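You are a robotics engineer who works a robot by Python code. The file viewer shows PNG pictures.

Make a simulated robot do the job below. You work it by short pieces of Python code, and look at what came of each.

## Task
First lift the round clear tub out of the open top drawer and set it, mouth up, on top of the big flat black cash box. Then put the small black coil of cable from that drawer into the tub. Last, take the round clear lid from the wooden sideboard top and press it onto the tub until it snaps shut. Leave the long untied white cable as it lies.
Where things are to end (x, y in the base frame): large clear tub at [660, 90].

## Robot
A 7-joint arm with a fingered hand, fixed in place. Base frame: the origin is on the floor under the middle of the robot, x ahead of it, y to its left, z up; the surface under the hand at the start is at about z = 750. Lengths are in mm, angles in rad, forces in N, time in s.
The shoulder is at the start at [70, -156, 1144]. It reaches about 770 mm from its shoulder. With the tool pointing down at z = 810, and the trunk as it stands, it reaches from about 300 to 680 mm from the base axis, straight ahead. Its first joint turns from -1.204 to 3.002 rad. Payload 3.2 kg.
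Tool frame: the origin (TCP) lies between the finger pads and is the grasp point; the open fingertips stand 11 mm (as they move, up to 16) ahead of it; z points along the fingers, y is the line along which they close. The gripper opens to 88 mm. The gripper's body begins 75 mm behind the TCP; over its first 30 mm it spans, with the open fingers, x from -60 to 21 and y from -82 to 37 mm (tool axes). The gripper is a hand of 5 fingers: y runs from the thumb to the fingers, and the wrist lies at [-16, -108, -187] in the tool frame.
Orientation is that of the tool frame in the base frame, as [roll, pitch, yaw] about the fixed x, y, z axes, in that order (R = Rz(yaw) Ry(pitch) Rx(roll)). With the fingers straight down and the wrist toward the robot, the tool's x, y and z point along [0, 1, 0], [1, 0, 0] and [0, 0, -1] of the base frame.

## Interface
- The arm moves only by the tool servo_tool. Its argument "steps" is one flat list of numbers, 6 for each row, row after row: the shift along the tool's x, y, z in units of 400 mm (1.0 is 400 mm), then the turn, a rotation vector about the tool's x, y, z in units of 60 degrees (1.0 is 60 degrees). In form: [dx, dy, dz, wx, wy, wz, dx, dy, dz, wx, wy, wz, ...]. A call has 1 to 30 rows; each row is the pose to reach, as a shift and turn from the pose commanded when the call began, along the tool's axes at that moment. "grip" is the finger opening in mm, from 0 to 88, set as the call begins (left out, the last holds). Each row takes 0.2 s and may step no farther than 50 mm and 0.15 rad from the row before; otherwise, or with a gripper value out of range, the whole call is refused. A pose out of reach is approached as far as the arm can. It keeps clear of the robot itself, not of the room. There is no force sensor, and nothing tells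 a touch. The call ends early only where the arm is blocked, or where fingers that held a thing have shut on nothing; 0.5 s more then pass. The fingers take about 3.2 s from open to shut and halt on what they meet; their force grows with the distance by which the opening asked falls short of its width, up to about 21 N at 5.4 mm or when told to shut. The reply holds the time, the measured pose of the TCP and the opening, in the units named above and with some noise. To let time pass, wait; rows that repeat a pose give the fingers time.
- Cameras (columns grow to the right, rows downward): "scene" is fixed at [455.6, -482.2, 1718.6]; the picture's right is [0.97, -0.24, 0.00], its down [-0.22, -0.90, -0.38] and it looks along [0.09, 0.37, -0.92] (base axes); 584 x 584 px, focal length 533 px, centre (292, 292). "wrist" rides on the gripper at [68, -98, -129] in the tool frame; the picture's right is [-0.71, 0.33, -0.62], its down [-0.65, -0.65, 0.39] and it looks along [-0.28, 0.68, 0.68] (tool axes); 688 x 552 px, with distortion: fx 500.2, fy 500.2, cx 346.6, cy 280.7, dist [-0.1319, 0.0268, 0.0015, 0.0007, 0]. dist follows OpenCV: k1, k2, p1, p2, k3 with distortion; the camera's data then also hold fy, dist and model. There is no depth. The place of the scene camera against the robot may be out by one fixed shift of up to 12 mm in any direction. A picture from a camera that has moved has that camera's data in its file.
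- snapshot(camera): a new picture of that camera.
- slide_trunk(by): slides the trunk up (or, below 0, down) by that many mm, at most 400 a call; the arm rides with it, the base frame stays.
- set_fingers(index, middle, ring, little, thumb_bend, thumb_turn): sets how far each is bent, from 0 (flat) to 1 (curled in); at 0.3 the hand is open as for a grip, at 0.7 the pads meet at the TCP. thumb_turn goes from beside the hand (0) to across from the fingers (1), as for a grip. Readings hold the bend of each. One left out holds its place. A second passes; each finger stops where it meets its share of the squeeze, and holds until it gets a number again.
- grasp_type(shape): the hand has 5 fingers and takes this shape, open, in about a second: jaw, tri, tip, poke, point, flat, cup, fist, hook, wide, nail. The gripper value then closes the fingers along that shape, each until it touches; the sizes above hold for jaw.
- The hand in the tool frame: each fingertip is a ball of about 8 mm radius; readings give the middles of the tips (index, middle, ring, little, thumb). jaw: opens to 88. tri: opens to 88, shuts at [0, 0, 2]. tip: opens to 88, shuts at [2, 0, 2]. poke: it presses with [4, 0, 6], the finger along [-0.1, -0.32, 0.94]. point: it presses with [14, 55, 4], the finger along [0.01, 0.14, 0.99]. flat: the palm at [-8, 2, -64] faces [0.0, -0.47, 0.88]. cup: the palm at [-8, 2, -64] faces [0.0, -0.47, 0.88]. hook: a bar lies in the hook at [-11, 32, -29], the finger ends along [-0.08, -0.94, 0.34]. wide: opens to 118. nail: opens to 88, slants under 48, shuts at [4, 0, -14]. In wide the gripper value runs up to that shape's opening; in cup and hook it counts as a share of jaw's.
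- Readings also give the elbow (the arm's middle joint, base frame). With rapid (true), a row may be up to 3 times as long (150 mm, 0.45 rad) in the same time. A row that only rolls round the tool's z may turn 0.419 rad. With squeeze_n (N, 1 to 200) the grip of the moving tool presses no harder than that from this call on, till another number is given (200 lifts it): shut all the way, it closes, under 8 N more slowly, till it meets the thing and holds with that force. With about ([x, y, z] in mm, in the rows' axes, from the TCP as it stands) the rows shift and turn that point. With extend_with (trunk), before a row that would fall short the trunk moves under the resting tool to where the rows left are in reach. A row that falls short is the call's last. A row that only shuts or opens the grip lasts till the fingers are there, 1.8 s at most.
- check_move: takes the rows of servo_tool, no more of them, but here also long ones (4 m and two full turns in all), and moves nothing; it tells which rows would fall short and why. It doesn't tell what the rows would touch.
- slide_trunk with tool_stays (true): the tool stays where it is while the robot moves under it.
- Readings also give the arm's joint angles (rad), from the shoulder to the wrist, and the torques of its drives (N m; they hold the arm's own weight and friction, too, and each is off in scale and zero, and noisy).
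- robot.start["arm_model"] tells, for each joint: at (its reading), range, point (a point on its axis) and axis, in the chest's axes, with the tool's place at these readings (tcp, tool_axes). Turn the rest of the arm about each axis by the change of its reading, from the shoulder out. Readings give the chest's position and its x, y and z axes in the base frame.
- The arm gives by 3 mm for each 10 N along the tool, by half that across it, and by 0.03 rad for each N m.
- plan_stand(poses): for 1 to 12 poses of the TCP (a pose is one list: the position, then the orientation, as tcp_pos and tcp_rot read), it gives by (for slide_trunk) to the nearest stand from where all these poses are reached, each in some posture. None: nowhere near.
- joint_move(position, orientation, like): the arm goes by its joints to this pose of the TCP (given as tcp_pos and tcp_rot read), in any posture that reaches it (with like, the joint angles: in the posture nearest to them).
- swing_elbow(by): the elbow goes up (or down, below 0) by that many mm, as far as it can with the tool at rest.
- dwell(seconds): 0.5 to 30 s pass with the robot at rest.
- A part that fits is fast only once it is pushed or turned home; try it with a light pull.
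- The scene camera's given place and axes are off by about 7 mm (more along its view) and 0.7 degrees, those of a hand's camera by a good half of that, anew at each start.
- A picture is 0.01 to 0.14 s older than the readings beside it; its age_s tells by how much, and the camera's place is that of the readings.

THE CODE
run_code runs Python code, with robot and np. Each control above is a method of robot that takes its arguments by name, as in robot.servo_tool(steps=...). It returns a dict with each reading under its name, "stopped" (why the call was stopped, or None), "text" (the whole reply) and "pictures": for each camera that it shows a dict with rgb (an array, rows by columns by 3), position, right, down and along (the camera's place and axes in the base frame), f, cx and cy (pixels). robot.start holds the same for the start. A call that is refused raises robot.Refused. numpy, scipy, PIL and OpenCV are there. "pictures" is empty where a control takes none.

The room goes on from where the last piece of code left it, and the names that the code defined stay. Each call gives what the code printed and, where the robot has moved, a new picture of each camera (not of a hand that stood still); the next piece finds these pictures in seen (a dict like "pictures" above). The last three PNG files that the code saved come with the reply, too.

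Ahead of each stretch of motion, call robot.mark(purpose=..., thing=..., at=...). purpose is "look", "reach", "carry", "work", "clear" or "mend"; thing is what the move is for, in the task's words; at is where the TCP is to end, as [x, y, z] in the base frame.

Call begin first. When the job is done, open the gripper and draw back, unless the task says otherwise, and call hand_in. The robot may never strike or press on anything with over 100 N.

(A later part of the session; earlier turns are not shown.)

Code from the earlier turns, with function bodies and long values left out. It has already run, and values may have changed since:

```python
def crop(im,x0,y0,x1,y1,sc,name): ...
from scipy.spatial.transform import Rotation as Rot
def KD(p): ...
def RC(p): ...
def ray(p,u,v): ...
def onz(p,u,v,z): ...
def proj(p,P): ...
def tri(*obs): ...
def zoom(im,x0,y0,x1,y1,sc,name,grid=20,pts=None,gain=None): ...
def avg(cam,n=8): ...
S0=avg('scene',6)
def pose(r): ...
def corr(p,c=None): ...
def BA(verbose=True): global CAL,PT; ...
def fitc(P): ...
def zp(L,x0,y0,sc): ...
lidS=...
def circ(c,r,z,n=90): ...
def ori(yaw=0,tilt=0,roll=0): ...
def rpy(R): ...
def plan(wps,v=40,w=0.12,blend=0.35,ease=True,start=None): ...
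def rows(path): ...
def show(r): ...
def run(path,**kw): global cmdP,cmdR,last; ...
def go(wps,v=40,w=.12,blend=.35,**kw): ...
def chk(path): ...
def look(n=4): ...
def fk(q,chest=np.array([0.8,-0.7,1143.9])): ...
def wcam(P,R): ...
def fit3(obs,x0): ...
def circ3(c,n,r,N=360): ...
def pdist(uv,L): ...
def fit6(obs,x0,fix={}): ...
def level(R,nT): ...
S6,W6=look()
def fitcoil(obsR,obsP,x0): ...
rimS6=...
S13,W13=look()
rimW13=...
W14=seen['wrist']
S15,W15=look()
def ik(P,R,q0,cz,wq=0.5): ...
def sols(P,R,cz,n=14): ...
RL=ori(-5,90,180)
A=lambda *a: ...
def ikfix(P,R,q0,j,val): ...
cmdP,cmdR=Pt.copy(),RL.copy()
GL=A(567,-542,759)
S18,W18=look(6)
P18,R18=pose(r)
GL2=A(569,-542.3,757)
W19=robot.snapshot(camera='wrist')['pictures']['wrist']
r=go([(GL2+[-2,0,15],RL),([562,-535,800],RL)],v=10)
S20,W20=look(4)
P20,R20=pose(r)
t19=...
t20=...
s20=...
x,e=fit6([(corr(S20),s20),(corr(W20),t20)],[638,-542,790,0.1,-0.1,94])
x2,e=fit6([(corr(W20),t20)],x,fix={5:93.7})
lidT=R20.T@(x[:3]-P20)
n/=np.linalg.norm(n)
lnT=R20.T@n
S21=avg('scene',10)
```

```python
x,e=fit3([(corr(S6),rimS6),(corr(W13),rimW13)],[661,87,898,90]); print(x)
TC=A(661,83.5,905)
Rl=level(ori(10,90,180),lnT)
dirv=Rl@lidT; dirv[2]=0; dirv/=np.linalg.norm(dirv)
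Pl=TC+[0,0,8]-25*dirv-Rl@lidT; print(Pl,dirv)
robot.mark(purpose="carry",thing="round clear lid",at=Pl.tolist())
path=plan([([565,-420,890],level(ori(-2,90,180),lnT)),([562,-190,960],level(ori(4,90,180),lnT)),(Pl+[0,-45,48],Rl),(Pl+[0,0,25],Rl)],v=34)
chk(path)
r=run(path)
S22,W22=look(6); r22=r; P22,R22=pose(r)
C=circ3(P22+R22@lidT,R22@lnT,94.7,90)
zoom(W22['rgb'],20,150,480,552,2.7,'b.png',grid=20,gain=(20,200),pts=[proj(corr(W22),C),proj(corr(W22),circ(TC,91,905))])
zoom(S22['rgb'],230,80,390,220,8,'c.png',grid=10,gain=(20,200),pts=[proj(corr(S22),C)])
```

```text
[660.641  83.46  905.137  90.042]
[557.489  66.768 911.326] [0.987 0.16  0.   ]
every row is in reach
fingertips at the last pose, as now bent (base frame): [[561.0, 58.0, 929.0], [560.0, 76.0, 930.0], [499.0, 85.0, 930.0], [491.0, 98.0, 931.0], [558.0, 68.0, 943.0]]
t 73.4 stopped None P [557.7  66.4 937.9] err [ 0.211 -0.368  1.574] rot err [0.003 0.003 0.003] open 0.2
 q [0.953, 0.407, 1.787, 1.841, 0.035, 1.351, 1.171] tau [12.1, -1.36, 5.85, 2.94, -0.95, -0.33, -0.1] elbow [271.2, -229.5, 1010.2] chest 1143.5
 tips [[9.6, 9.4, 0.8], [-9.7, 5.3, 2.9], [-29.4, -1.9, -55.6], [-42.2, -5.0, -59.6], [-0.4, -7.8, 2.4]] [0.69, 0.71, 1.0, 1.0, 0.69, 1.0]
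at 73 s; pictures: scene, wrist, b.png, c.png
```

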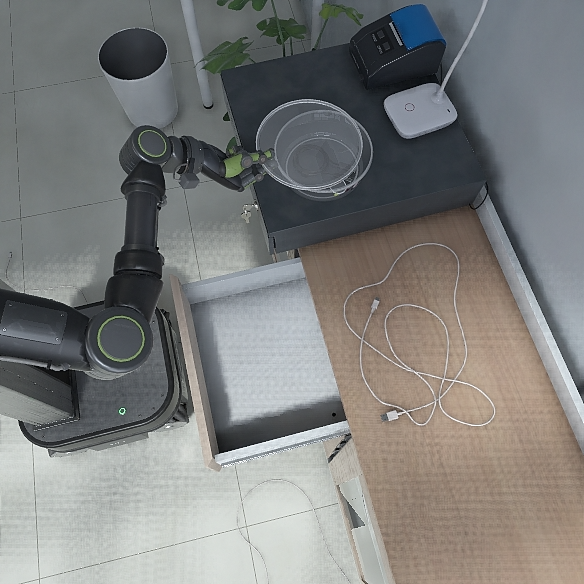

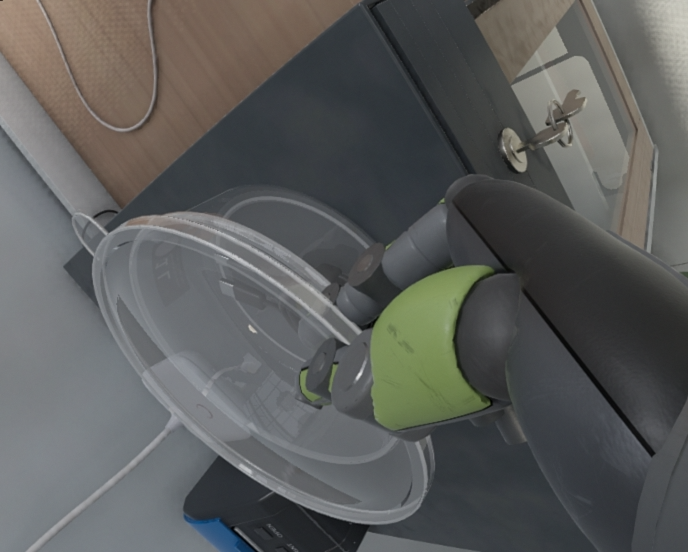

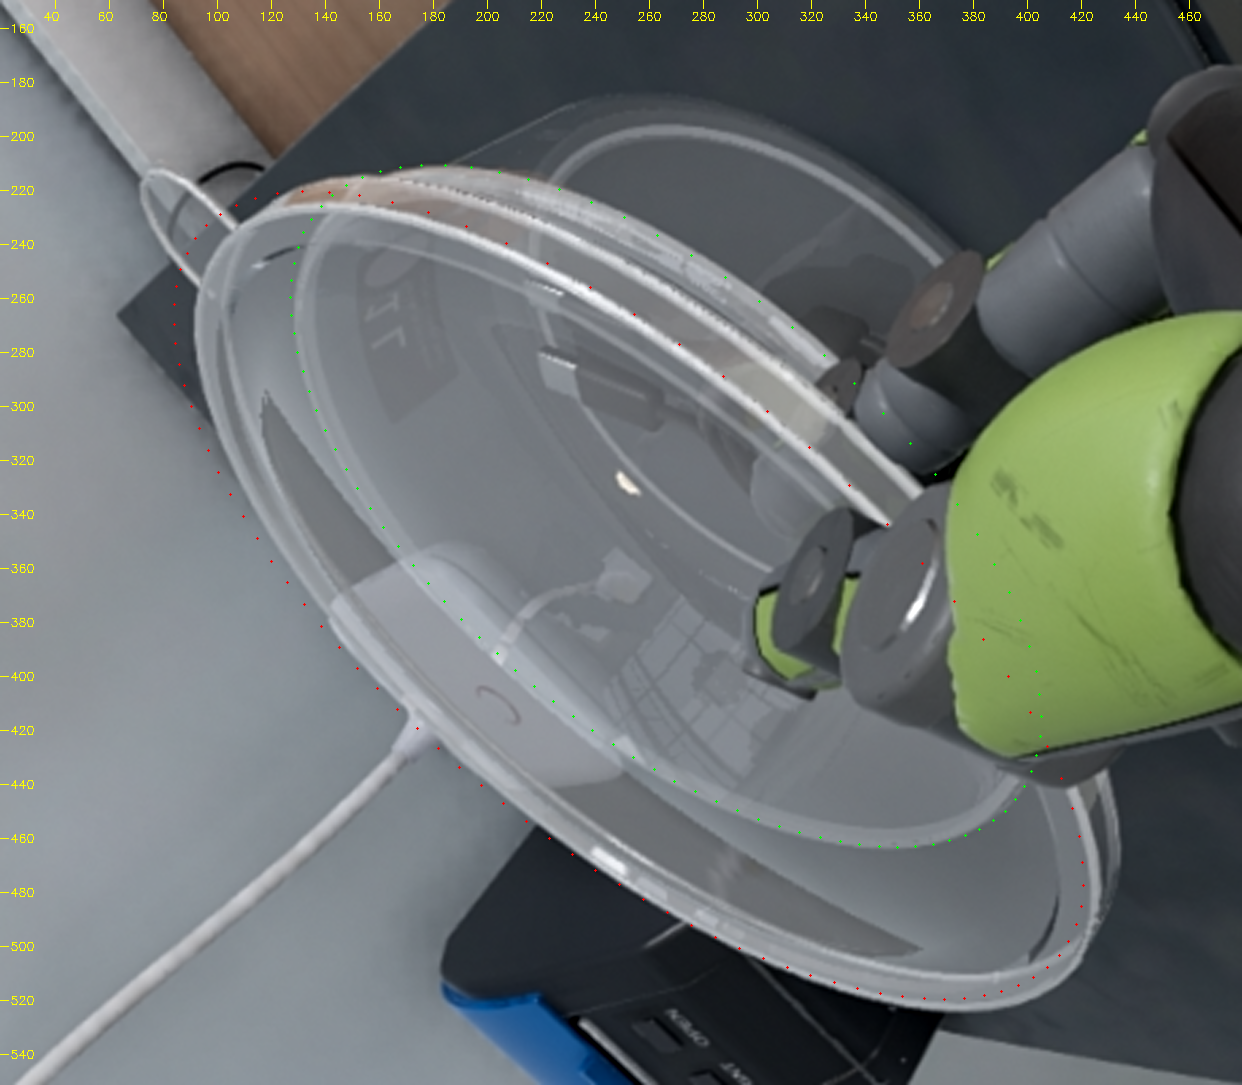

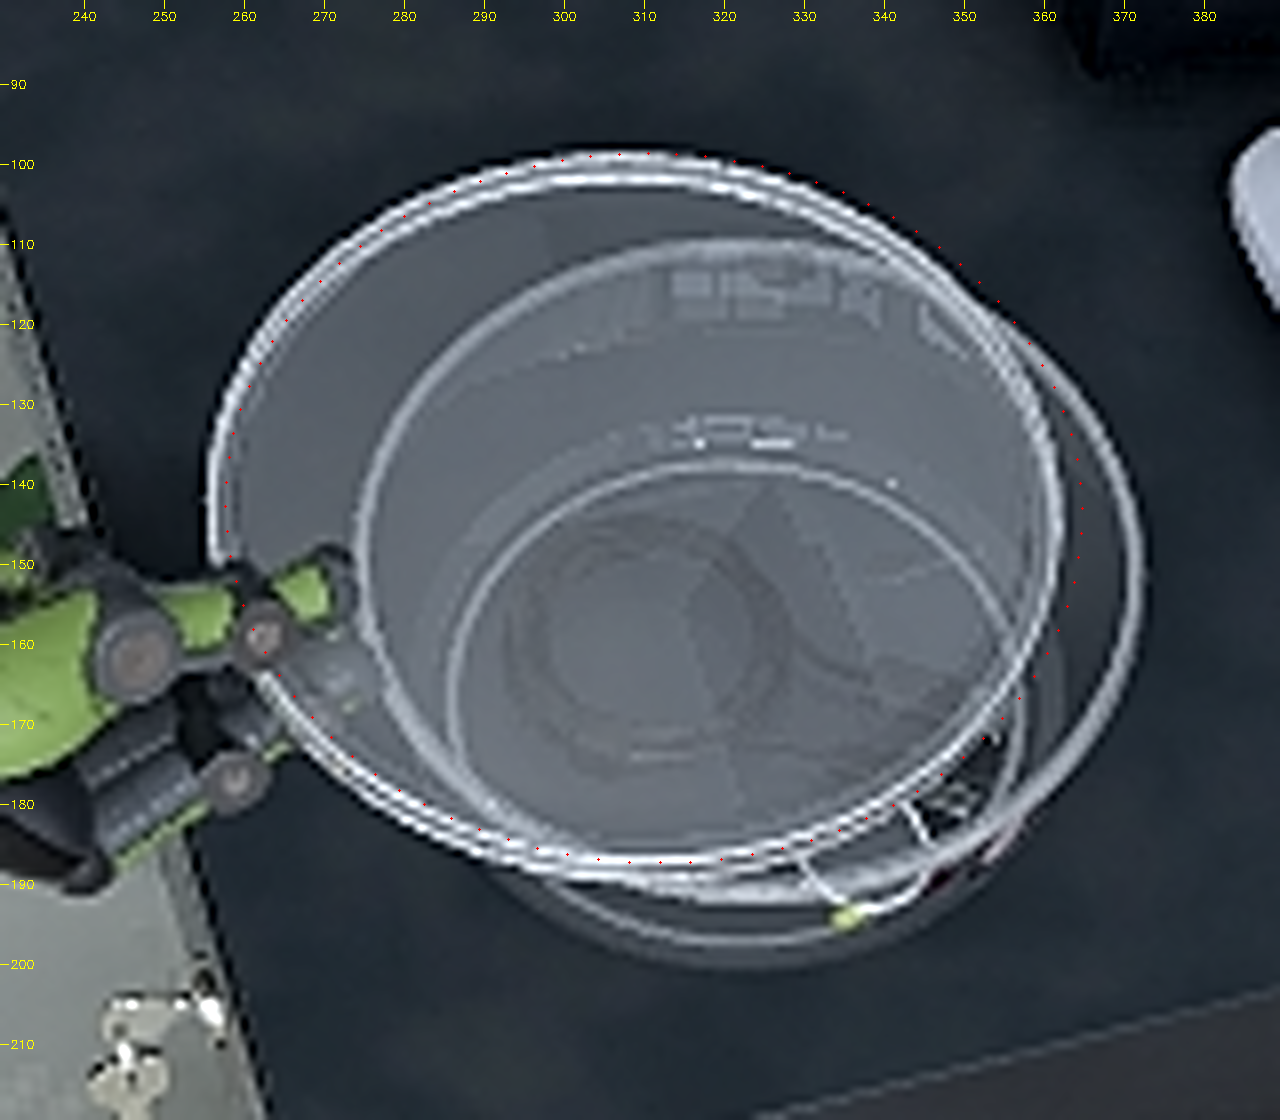

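```python
t22=zp([(340,205),(260,222),(212,265),(197,340),(215,440),(275,555),(340,645),(440,742),(600,870),(740,950),(880,1000),(980,1009),(1060,980),(1098,900),(1080,795),(430,218),(560,268),(680,345),(800,440),(885,522)],20,150,2.7)
s22=zp([(620,156),(480,175),(350,240),(255,345),(212,490),(275,690),(370,780),(500,842),(650,861),(800,838),(930,772),(1020,665),(1060,530),(1035,390),(960,280),(860,208),(740,167)],230,80,8)
rim22=zp([(460,168),(560,187),(700,255),(820,350),(298,310),(315,410),(380,530),(500,660),(620,755),(760,825),(890,848),(970,833),(1025,785)],20,150,2.7)
xl,e=fit6([(corr(S22),s22),(corr(W22),t22)],[636,80,938,0,0,94]); print('lid',xl,e)
print('lid w',fit6([(corr(W22),t22)],xl,fix={5:94}))
xt,e=fit6([(corr(S6),rimS6),(corr(W22),rim22)],[661,83,905,0,0,91],fix={3:0,4:0}); print('tub',xt,e)
print('tub w',fit6([(corr(W22),rim22),(corr(W13),rimW13)],[661,83,905,0,0,91],fix={3:0,4:0}))
print('tub w only',fit6([(corr(W22),rim22)],[661,83,905,0,0,91],fix={5:91}))
tp=P22+np.array(r22['fingertips'])@R22.T; print(tp,np.linalg.norm(tp[:,:2]-xt[:2],axis=1))
print(proj(corr(S22),tp))
```

```text
lid [633.127  81.102 939.719   0.01   -0.01   93.696] 0.87
lid w (array([634.717,  82.376, 939.013,   0.005,  -0.01 ,  94.   ]), np.float64(0.64))
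tub [659.838  82.906 905.717   0.      0.     90.211] 1.08
tub w (array([661.246,  83.353, 905.054,   0.   ,   0.   ,  91.011]), np.float64(0.74))
tub w only (array([662.783,  84.737, 903.993,  -0.014,  -0.009,  91.   ]), np.float64(0.42))
[[561.168  56.167 929.873]
 [559.489  75.851 931.73 ]
 [498.062  85.253 931.029]
 [491.626  97.369 932.141]
 [559.106  68.05  945.778]] [102.229 100.596 161.793 168.832 101.822]
[[273.01  163.98 ]
 [269.492 154.465]
 [234.416 157.45 ]
 [229.395 152.254]
 [269.977 153.234]]
at 73 s; pictures: none, as the robot has not moved
```

```python
side=np.cross(dirv,[0,0,1])
Rl2=Rot.from_rotvec(side*np.radians(2.0)).as_matrix()@Rl
Pl2=cmdP+A(-1,-2.5,-29.5)
robot.mark(purpose="carry",thing="round clear lid",at=Pl2.tolist())
r=go([(Pl2+[0,0,14],Rl),(Pl2,Rl2)],v=7)
S23,W23=look(6); r23=r; P23,R23=pose(r)
zoom(W23['rgb'],20,150,480,552,2.7,'b.png',grid=20,gain=(20,200),pts=[proj(corr(W23),circ(TC,91,905))])
zoom(S23['rgb'],230,80,390,220,8,'c.png',grid=10,gain=(20,200),pts=[rimS6])
```

```text
t 74.9 stopped None P [556.8  64.6 907.6] err [0.311 0.332 0.774] rot err [-0.001  0.003  0.001] open 0.2
 q [0.909, 0.414, 1.728, 1.794, -0.073, 1.286, 1.248] tau [10.8, -2.16, 5.65, 3.48, -0.95, -0.24, 0.02] elbow [258.6, -229.5, 1001.0] chest 1143.5
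 tips [[9.6, 9.4, 0.8], [-9.7, 5.3, 2.9], [-29.4, -1.9, -55.6], [-42.2, -5.0, -59.6], [-0.4, -7.8, 2.4]] [0.69, 0.71, 1.0, 1.0, 0.69, 1.0]
at 75 s; pictures: scene, wrist, b.png, c.png
```

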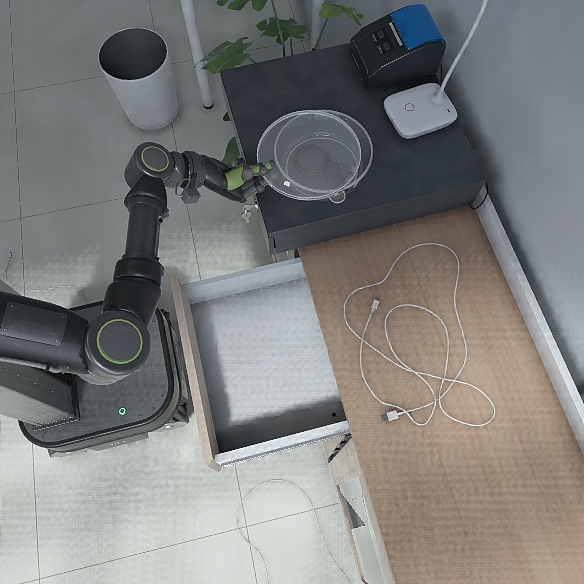

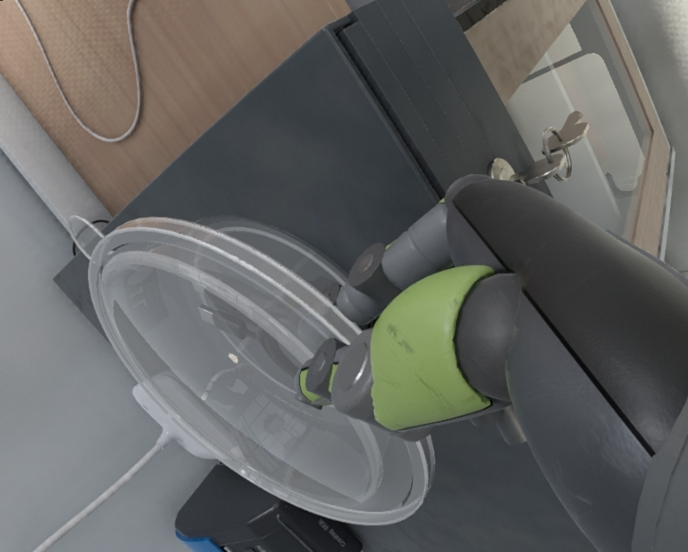

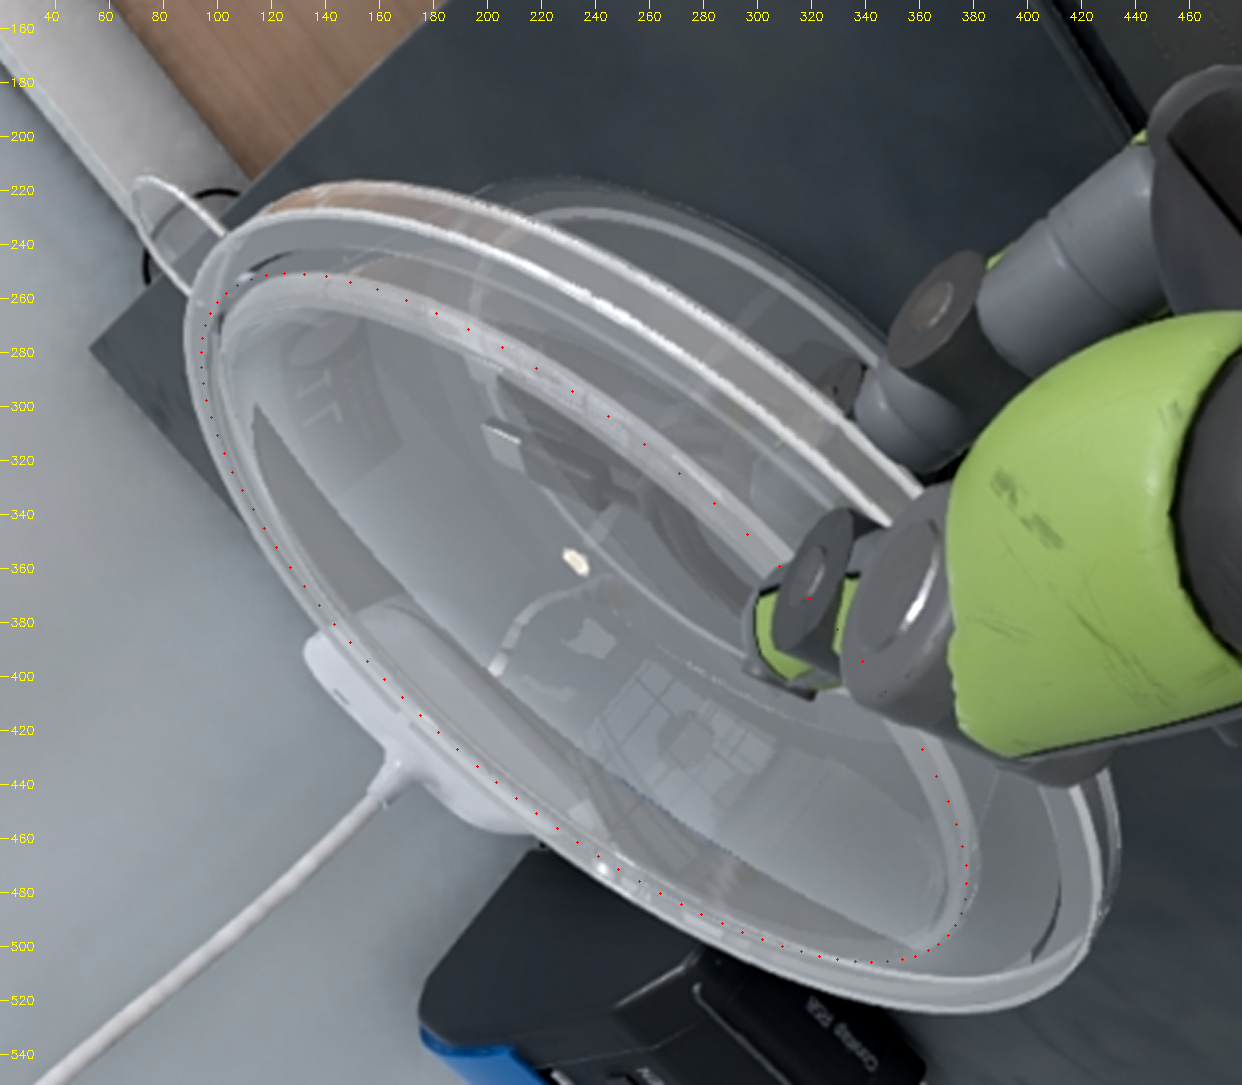

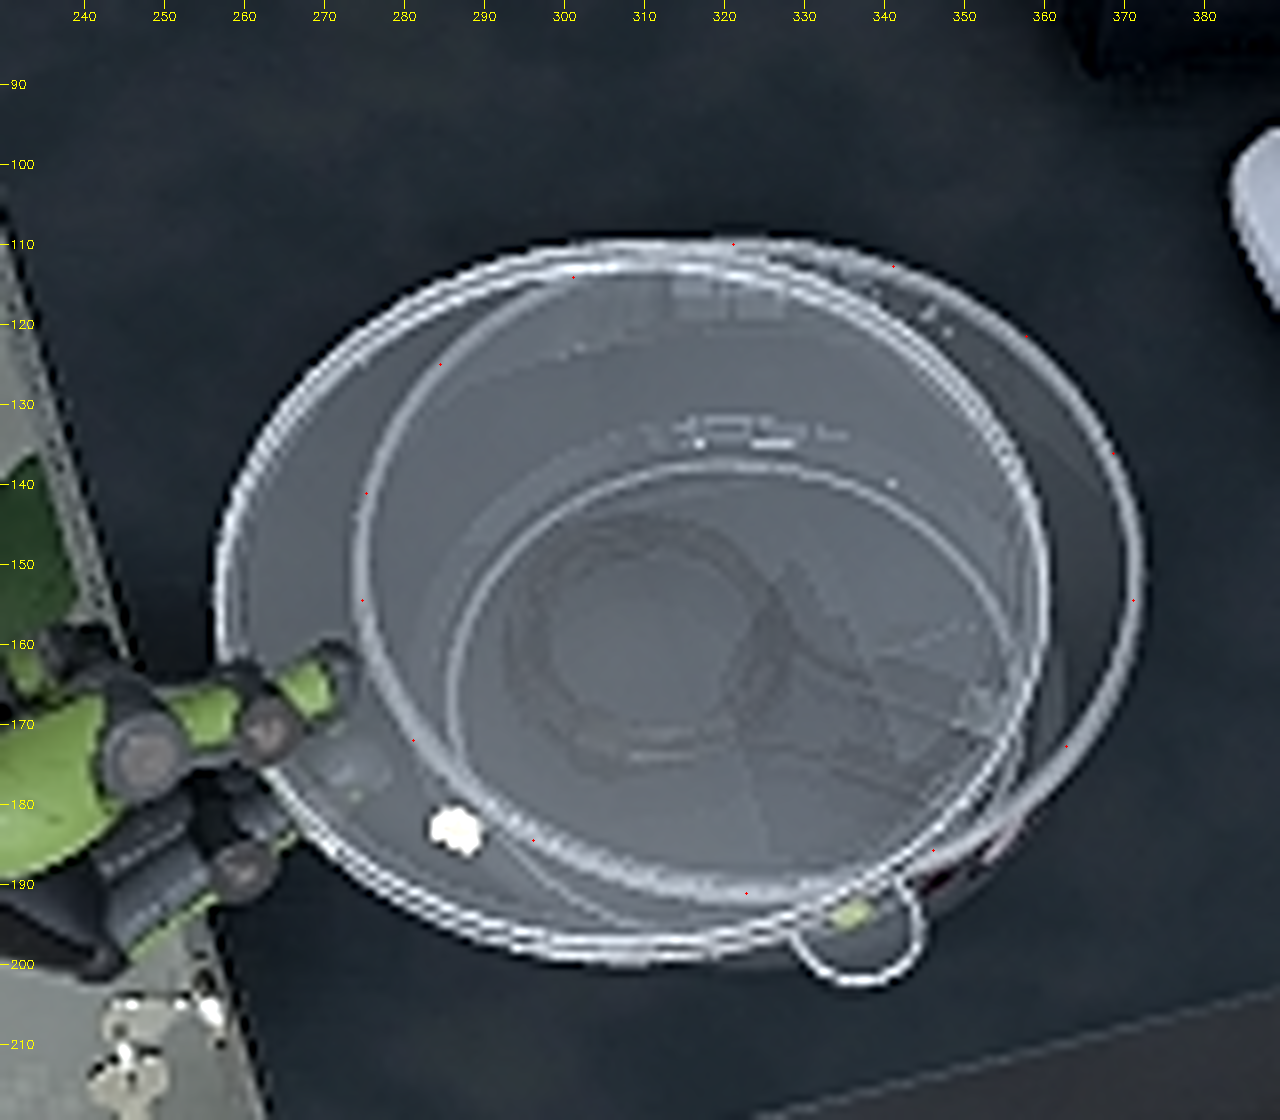

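```python
robot.mark(purpose="clear",thing="round clear lid",at=(Pl2-32*dirv).tolist())
r=run([(Pl2,Rl2)],grip=32)
S24,W24=look(6); r24=r; P24,R24=pose(r)
zoom(W24['rgb'],20,150,480,552,2.7,'b.png',grid=20,gain=(20,200),pts=[proj(corr(W24),circ(TC,91,905))])
zoom(S24['rgb'],230,80,390,220,8,'c.png',grid=10,gain=(20,200),pts=[rimS6])
```

```text
t 76.5 stopped None P [556.7  64.7 907.8] err [0.211 0.432 0.974] rot err [-0.001  0.003  0.002] open 29.1
 q [0.909, 0.414, 1.73, 1.794, -0.072, 1.286, 1.246] tau [11.3, -2.14, 5.78, 3.28, -1.01, -0.15, -0.05] elbow [258.6, -229.5, 1001.0] chest 1143.5
 tips [[9.0, 20.3, 2.4], [-8.9, 22.6, 3.2], [-29.6, -4.2, -48.5], [-42.5, -7.3, -54.3], [-0.5, -25.0, 1.9]] [0.58, 0.56, 0.96, 0.97, 0.56, 1.0]
at 77 s; pictures: scene, wrist, b.png, c.png
```

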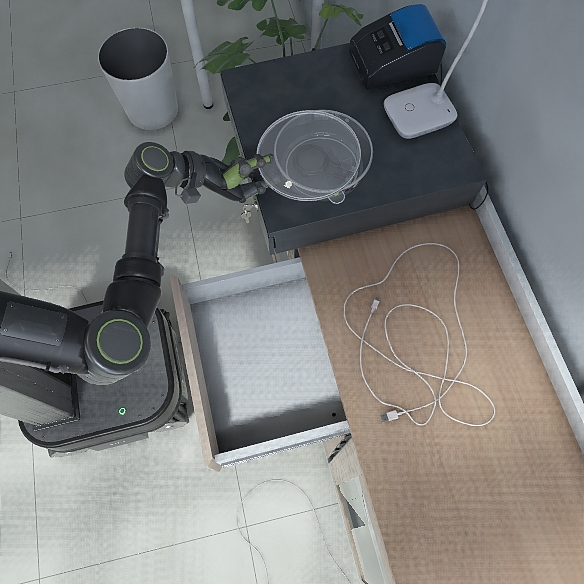

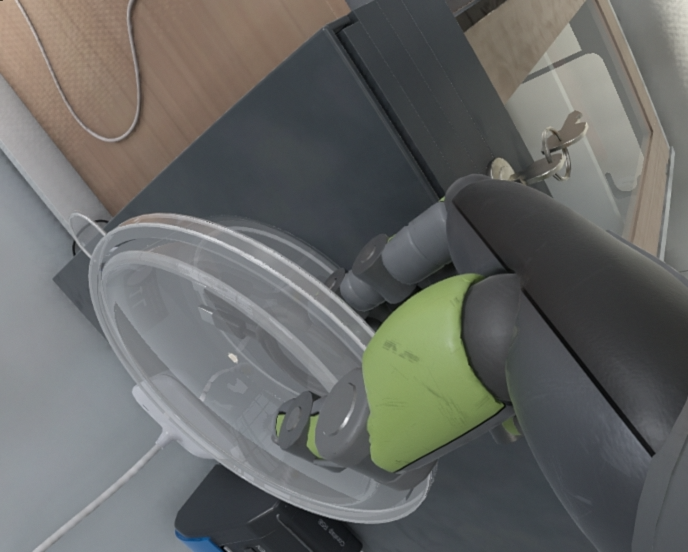

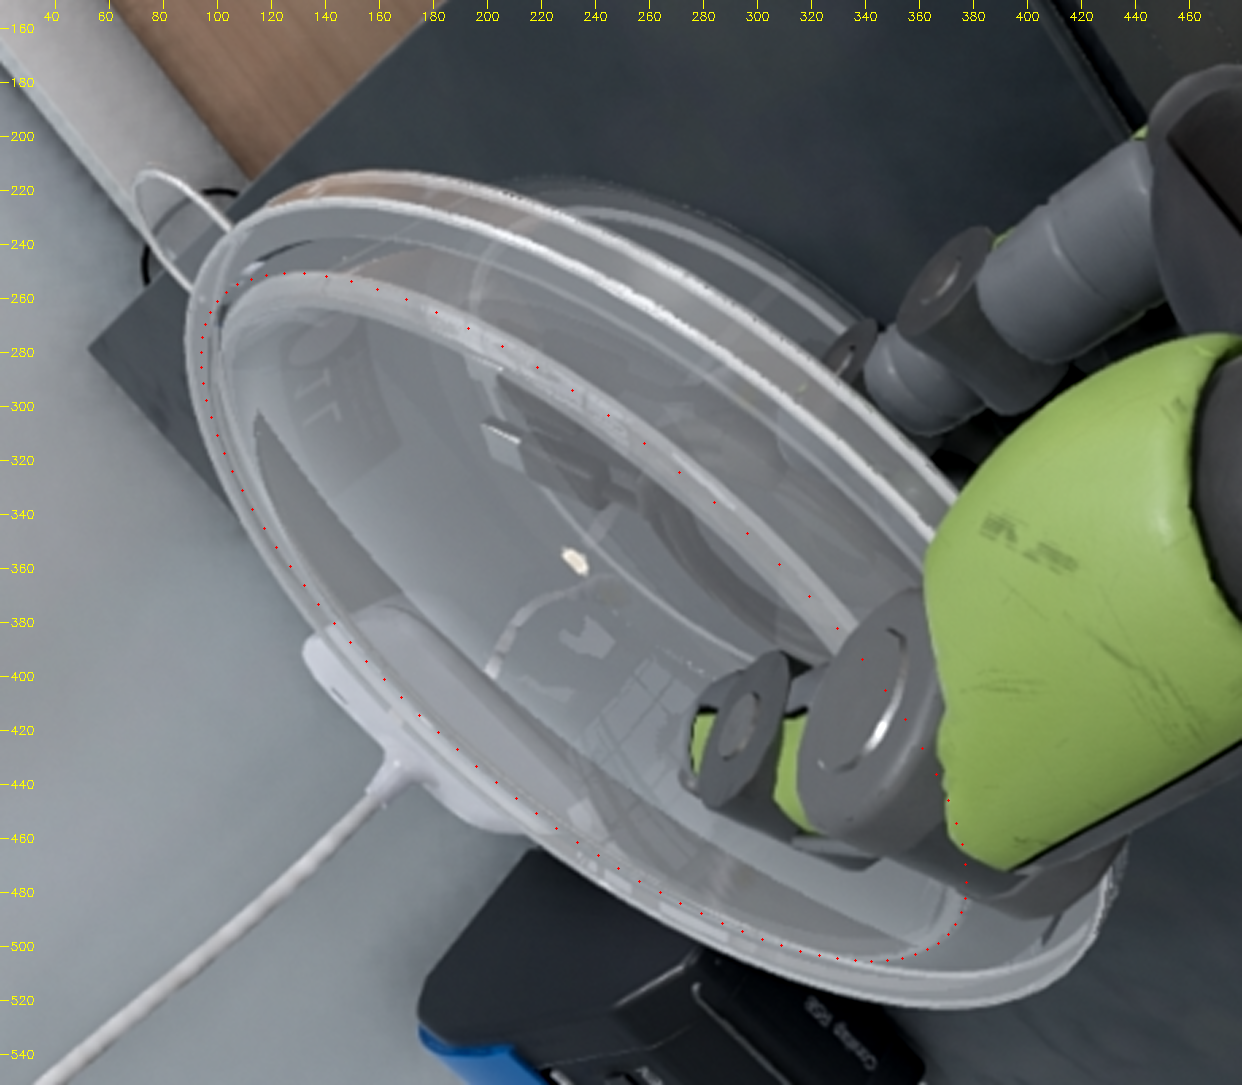

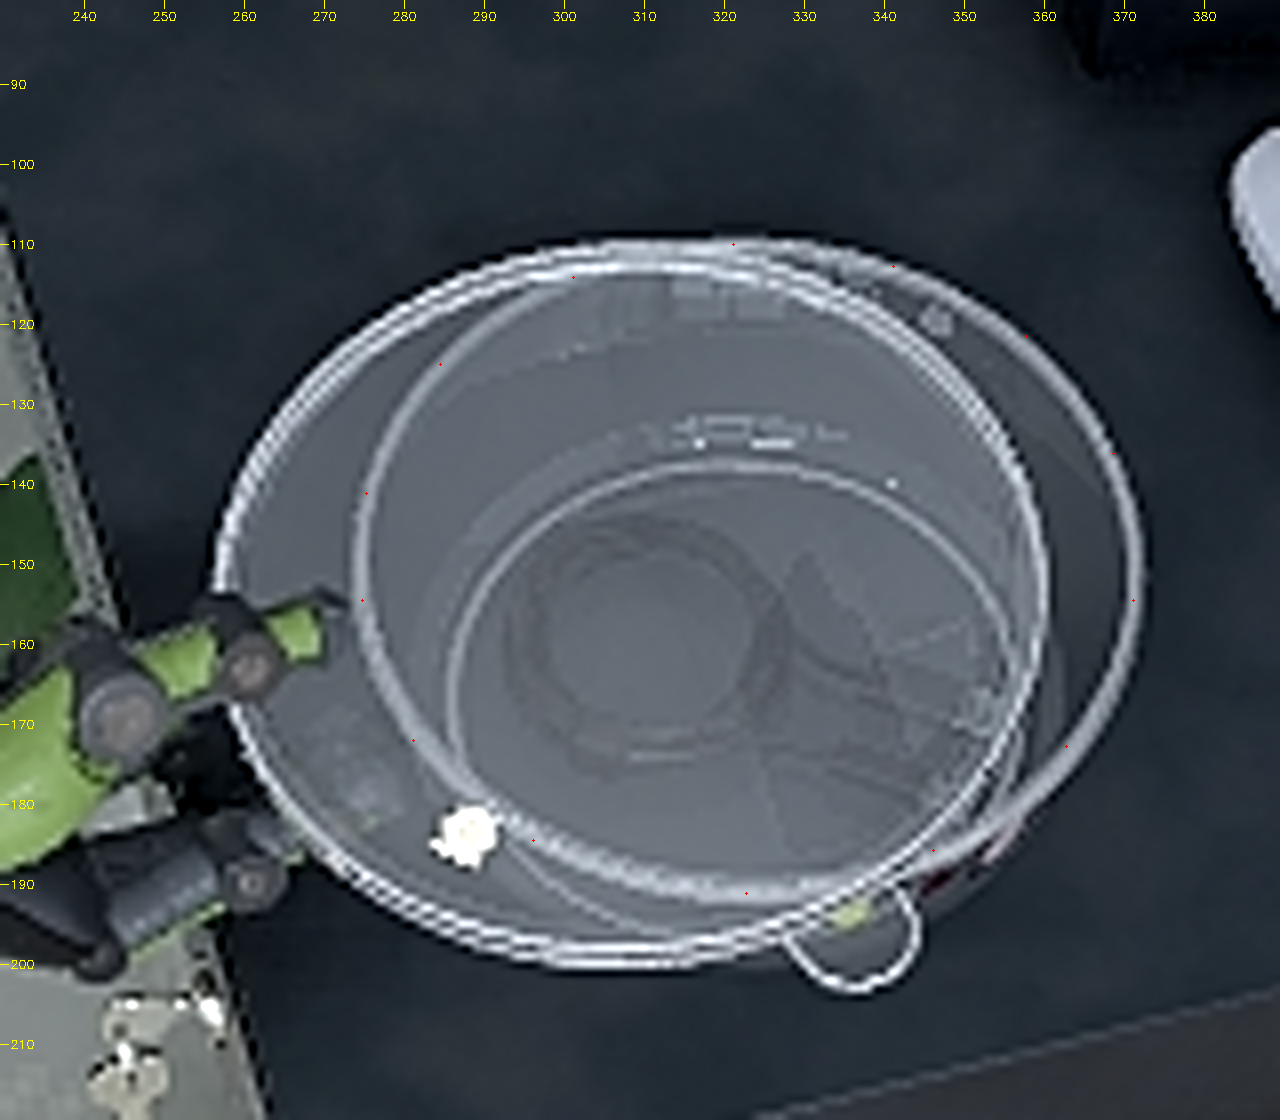

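```python
t24=zp([(335,197),(255,215),(205,265),(186,340),(203,440),(258,555),(330,652),(430,745),(600,880),(740,955),(880,1002),(980,1007),(1055,978),(430,208),(560,252),(680,320),(800,405),(935,538)],20,150,2.7)
s24=zp([(625,244),(480,265),(350,335),(260,435),(220,570),(262,755),(370,873),(500,932),(640,948),(790,922),(920,852),(1005,745),(1044,610),(1020,480),(950,365),(860,298),(740,254)],230,80,8)
rim24=zp([(300,271),(380,285),(480,326),(600,395),(720,485),(850,622),(965,790),(978,870),(945,940),(870,962),(760,945),(225,293)],20,150,2.7)
xl,e=fit6([(corr(S24),s24),(corr(W24),t24)],[634,78,912,-.05,0,94]); print('lid',xl,e)
xt,e=fit6([(corr(S6),rimS6),(corr(W24),rim24)],[661,83,905,0,0,91],fix={3:0,4:0}); print('tub',xt,e)
d=xt[:2]-xl[:2]; print(d,np.linalg.norm(d),np.degrees(np.arctan2(d[1],d[0])))
tp=P24+np.array(r24['fingertips'])@R24.T; print(tp)
u=d/np.linalg.norm(d); C=circ3(xl[:3],[xl[3],xl[4],1],xl[5]); print('near top edge',C[(C[:,:2]@u).argmin()])
```

```text
lid [631.15   78.487 911.183  -0.056  -0.012  94.057] 0.81
tub [660.507  84.757 902.804   0.      0.     90.646] 1.38
[29.357  6.271] 30.01935050312067 12.056861409306356
[[563.493  54.201 889.294]
 [561.682  71.612 884.83 ]
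 [503.925  85.368 901.993]
 [495.701  97.268 902.65 ]
 [554.803  68.151 932.566]]
near top edge [539.305  58.933 905.813]
at 77 s; pictures: none, as the robot has not moved
```

```python
TC=A(660.6,83.8,904.5)
u3=A(np.cos(np.radians(11)),np.sin(np.radians(11)),0)
Rn=ori(11,94,180)
mid=np.array(r24['fingertips'])[:2].mean(0)
def tcp_for(dist,z): 
    b=TC-dist*u3; b[2]=z; return b-Rn@mid
Pn=tcp_for(103,902)
robot.mark(purpose="clear",thing="round clear lid",at=tcp_for(140,902).tolist())
r=go([(Pl2-6*u3+[0,0,-5],Rl2),(tcp_for(141,882),Rn),(tcp_for(140,901.5),Rn)],v=10,w=.05,blend=.2)
mid=np.array(r['fingertips'])[:2].mean(0); Pn=tcp_for(103,902)
robot.mark(purpose="work",thing="round clear lid",at=Pn.tolist())
r=go([(Pn,Rn)],v=4.5)
S25,W25=look(6); r25=r; P25,R25=pose(r)
print(P25+np.array(r['fingertips'])@R25.T)
zoom(W25['rgb'],20,150,480,552,2.7,'b.png',grid=20,gain=(20,200),pts=[proj(corr(W25),circ(TC,91,905))])
zoom(S25['rgb'],230,80,390,220,8,'c.png',grid=10,gain=(20,200),pts=[rimS6])
```

```text
t 78.5 stopped None P [518.5  56.1 923.2] err [-0.452 -0.217  0.498] rot err [-0.005  0.002  0.004] open 29.4
 q [0.867, 0.531, 1.792, 2.026, 0.026, 1.328, 1.265] tau [10.55, -1.59, 5.67, 3.47, -0.97, -0.29, -0.02] elbow [246.0, -257.1, 1001.9] chest 1143.3
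 tips [[8.9, 20.5, 2.9], [-8.9, 22.6, 3.2], [-29.0, -5.2, -46.8], [-41.1, -6.6, -53.0], [-0.5, -25.0, 1.9]] [0.58, 0.56, 0.95, 0.97, 0.56, 1.0]
t 80.9 stopped None P [554.3  63.5 921.8] err [-0.73   0.221 -1.485] rot err [-0.004  0.     0.004] open 29.4
 q [0.918, 0.464, 1.81, 1.873, 0.075, 1.25, 1.232] tau [11.89, -0.75, 6.22, 3.64, -0.86, -0.21, -0.11] elbow [259.0, -242.3, 1005.5] chest 1143.3
 tips [[8.9, 20.5, 2.9], [-8.9, 22.6, 3.2], [-29.0, -5.2, -46.8], [-41.1, -6.6, -53.0], [-0.5, -25.0, 1.9]] [0.58, 0.56, 0.95, 0.97, 0.56, 1.0]
[[560.267  55.528 901.584]
 [557.241  73.066 899.438]
 [502.509  82.801 923.655]
 [493.992  93.451 924.577]
 [554.357  64.123 946.869]]
at 81 s; pictures: scene, wrist, b.png, c.png
```

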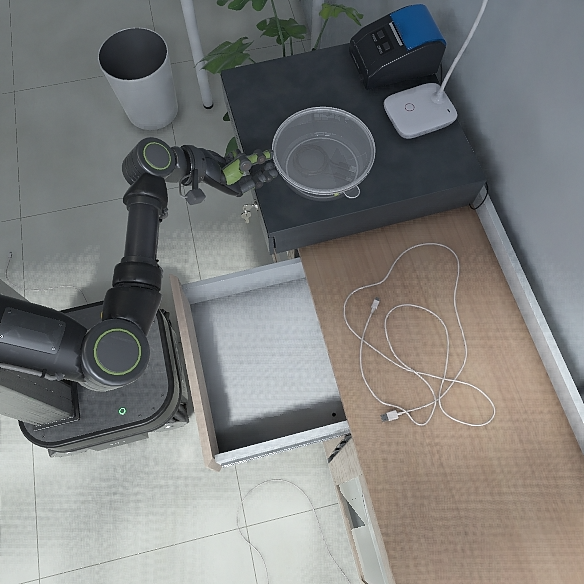

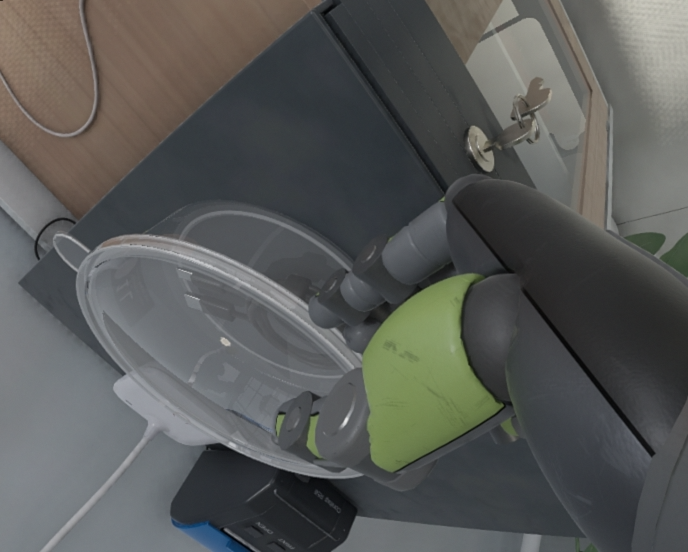

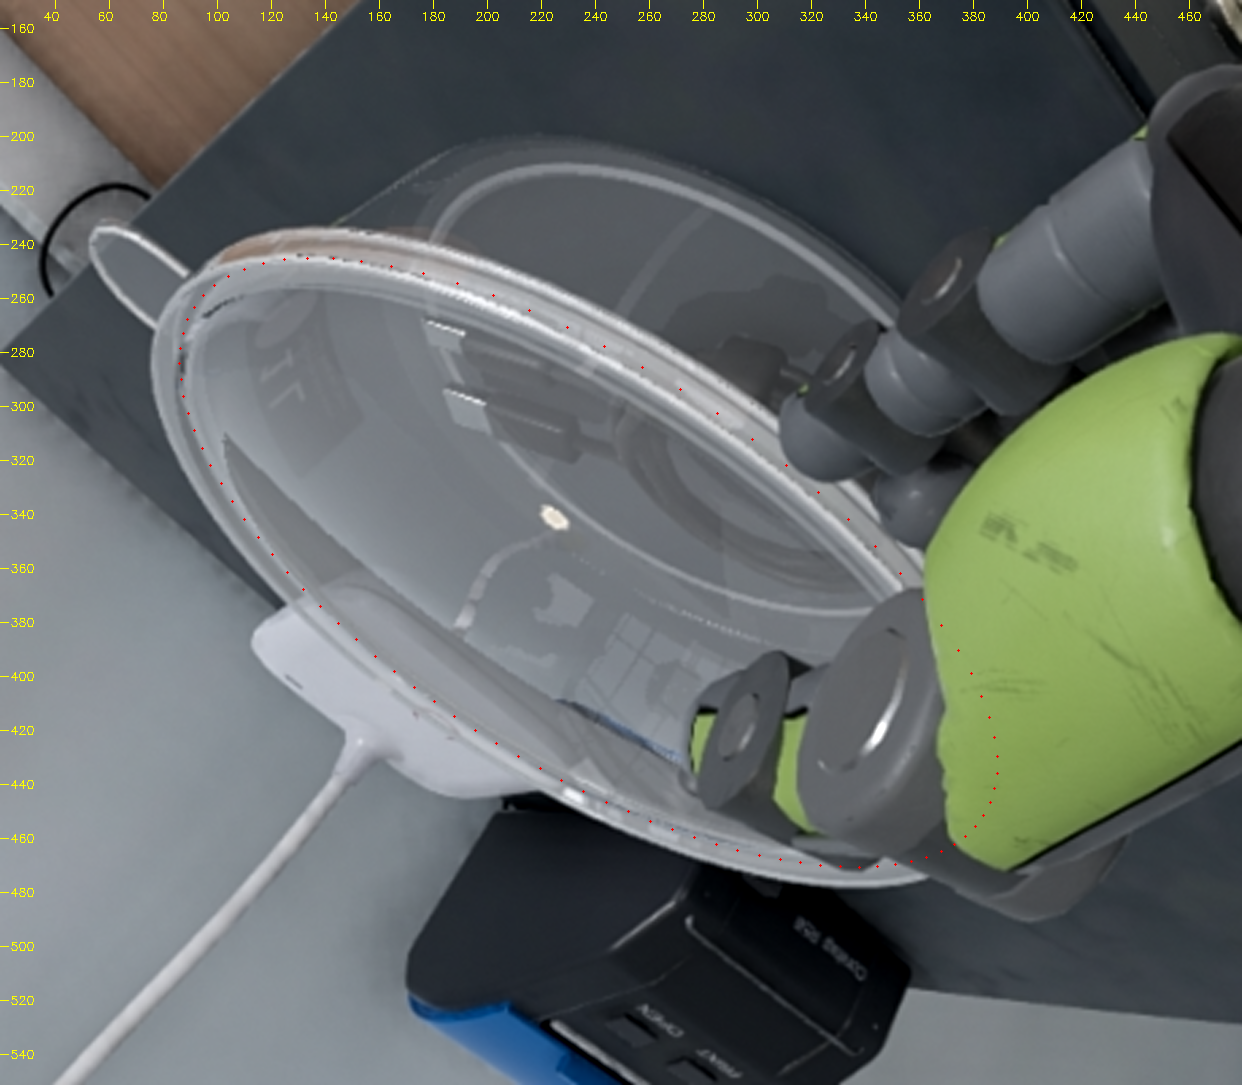

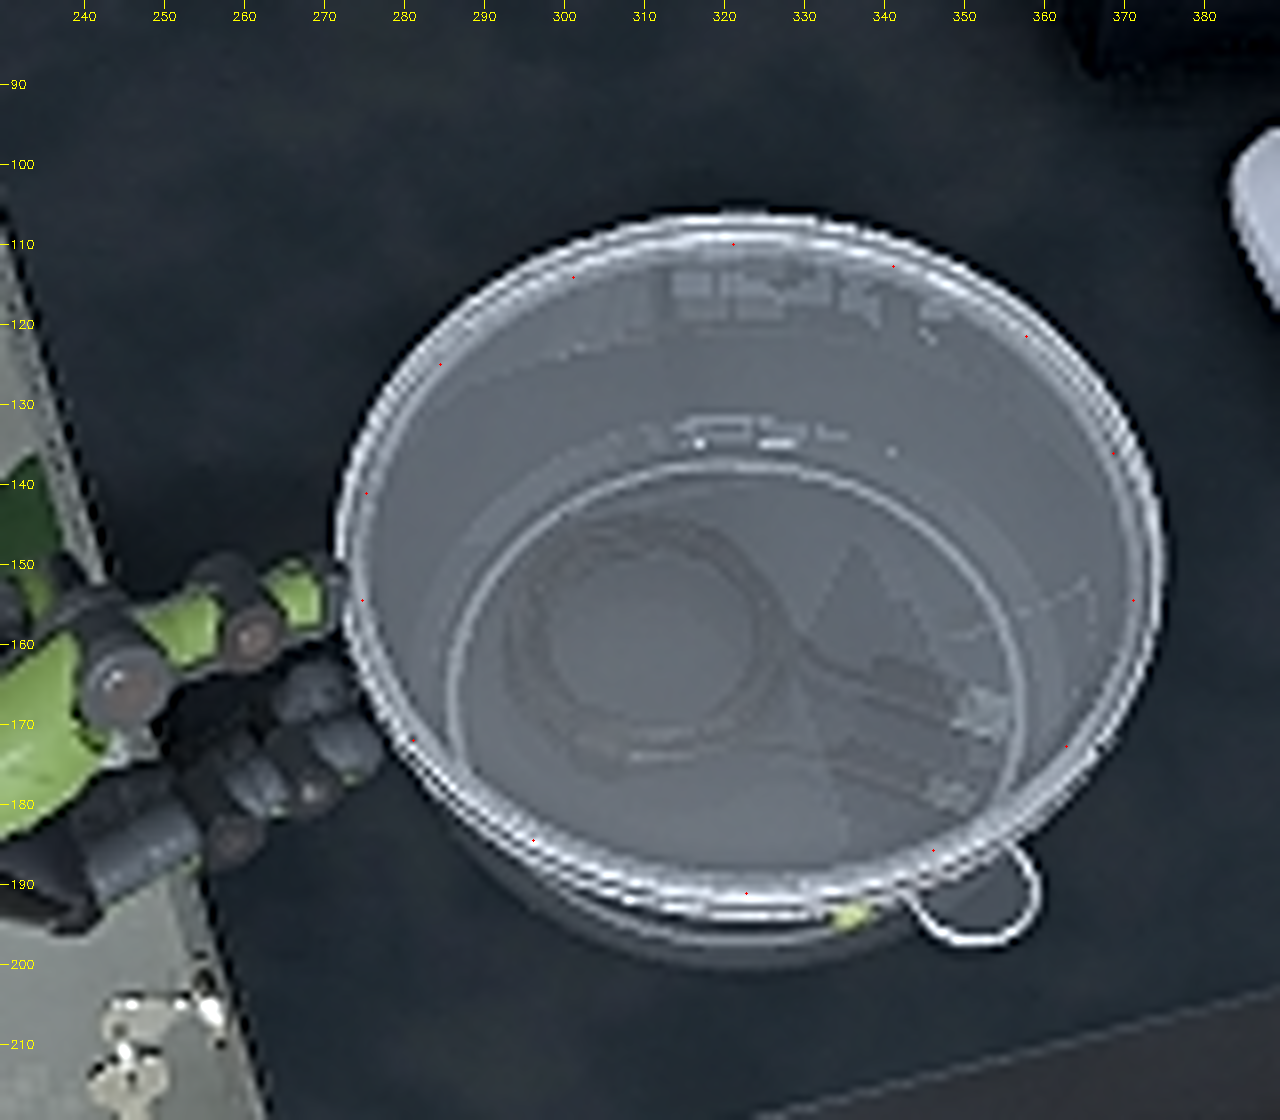

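```python
t25=zp([(310,253),(225,265),(172,300),(152,365),(170,445),(225,540),(290,620),(400,712),(570,805),(700,860),(820,885),(900,884),(420,272),(540,315),(660,380),(780,465),(900,585)],20,150,2.7)
b25=zp([(330,228),(420,236),(540,275),(660,335),(770,412),(860,488),(250,240)],20,150,2.7)
s25=zp([(740,218),(600,240),(470,308),(380,405),(340,540),(375,705),(480,830),(610,893),(750,913),(900,890),(1030,822),(1122,710),(1161,570),(1135,440),(1065,335),(975,268),(860,228)],230,80,8)
xl,e=fit6([(corr(S25),s25),(corr(W25),t25)],[660,83,908,0,0,94]); print('lid',xl,e)
print('lid w',fit6([(corr(W25),t25)],xl,fix={5:94}),'prev',fit6([(corr(W24),t24)],xl,fix={5:94}))
print('skirt bottom',fit6([(corr(W25),b25)],xl,fix={0:xl[0],1:xl[1],3:xl[3],4:xl[4],5:94}))
zoom(W25['rgb'],60,215,260,375,6,'b.png',grid=20,gain=(60,220))
zoom(W25['rgb'],70,320,370,490,4,'a.png',grid=20,gain=(60,220))
```

```text
lid [661.247  82.503 908.768  -0.015  -0.006  93.868] 1.03
lid w (array([663.996,  83.656, 907.673,  -0.021,  -0.008,  94.   ]), np.float64(0.58)) prev (array([631.07 ,  78.872, 911.231,  -0.061,  -0.009,  94.   ]), np.float64(0.61))
skirt bottom (array([661.247,  82.503, 902.543,  -0.015,  -0.006,  94.   ]), np.float64(0.59))
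at 81 s; pictures: b.png, a.png
```

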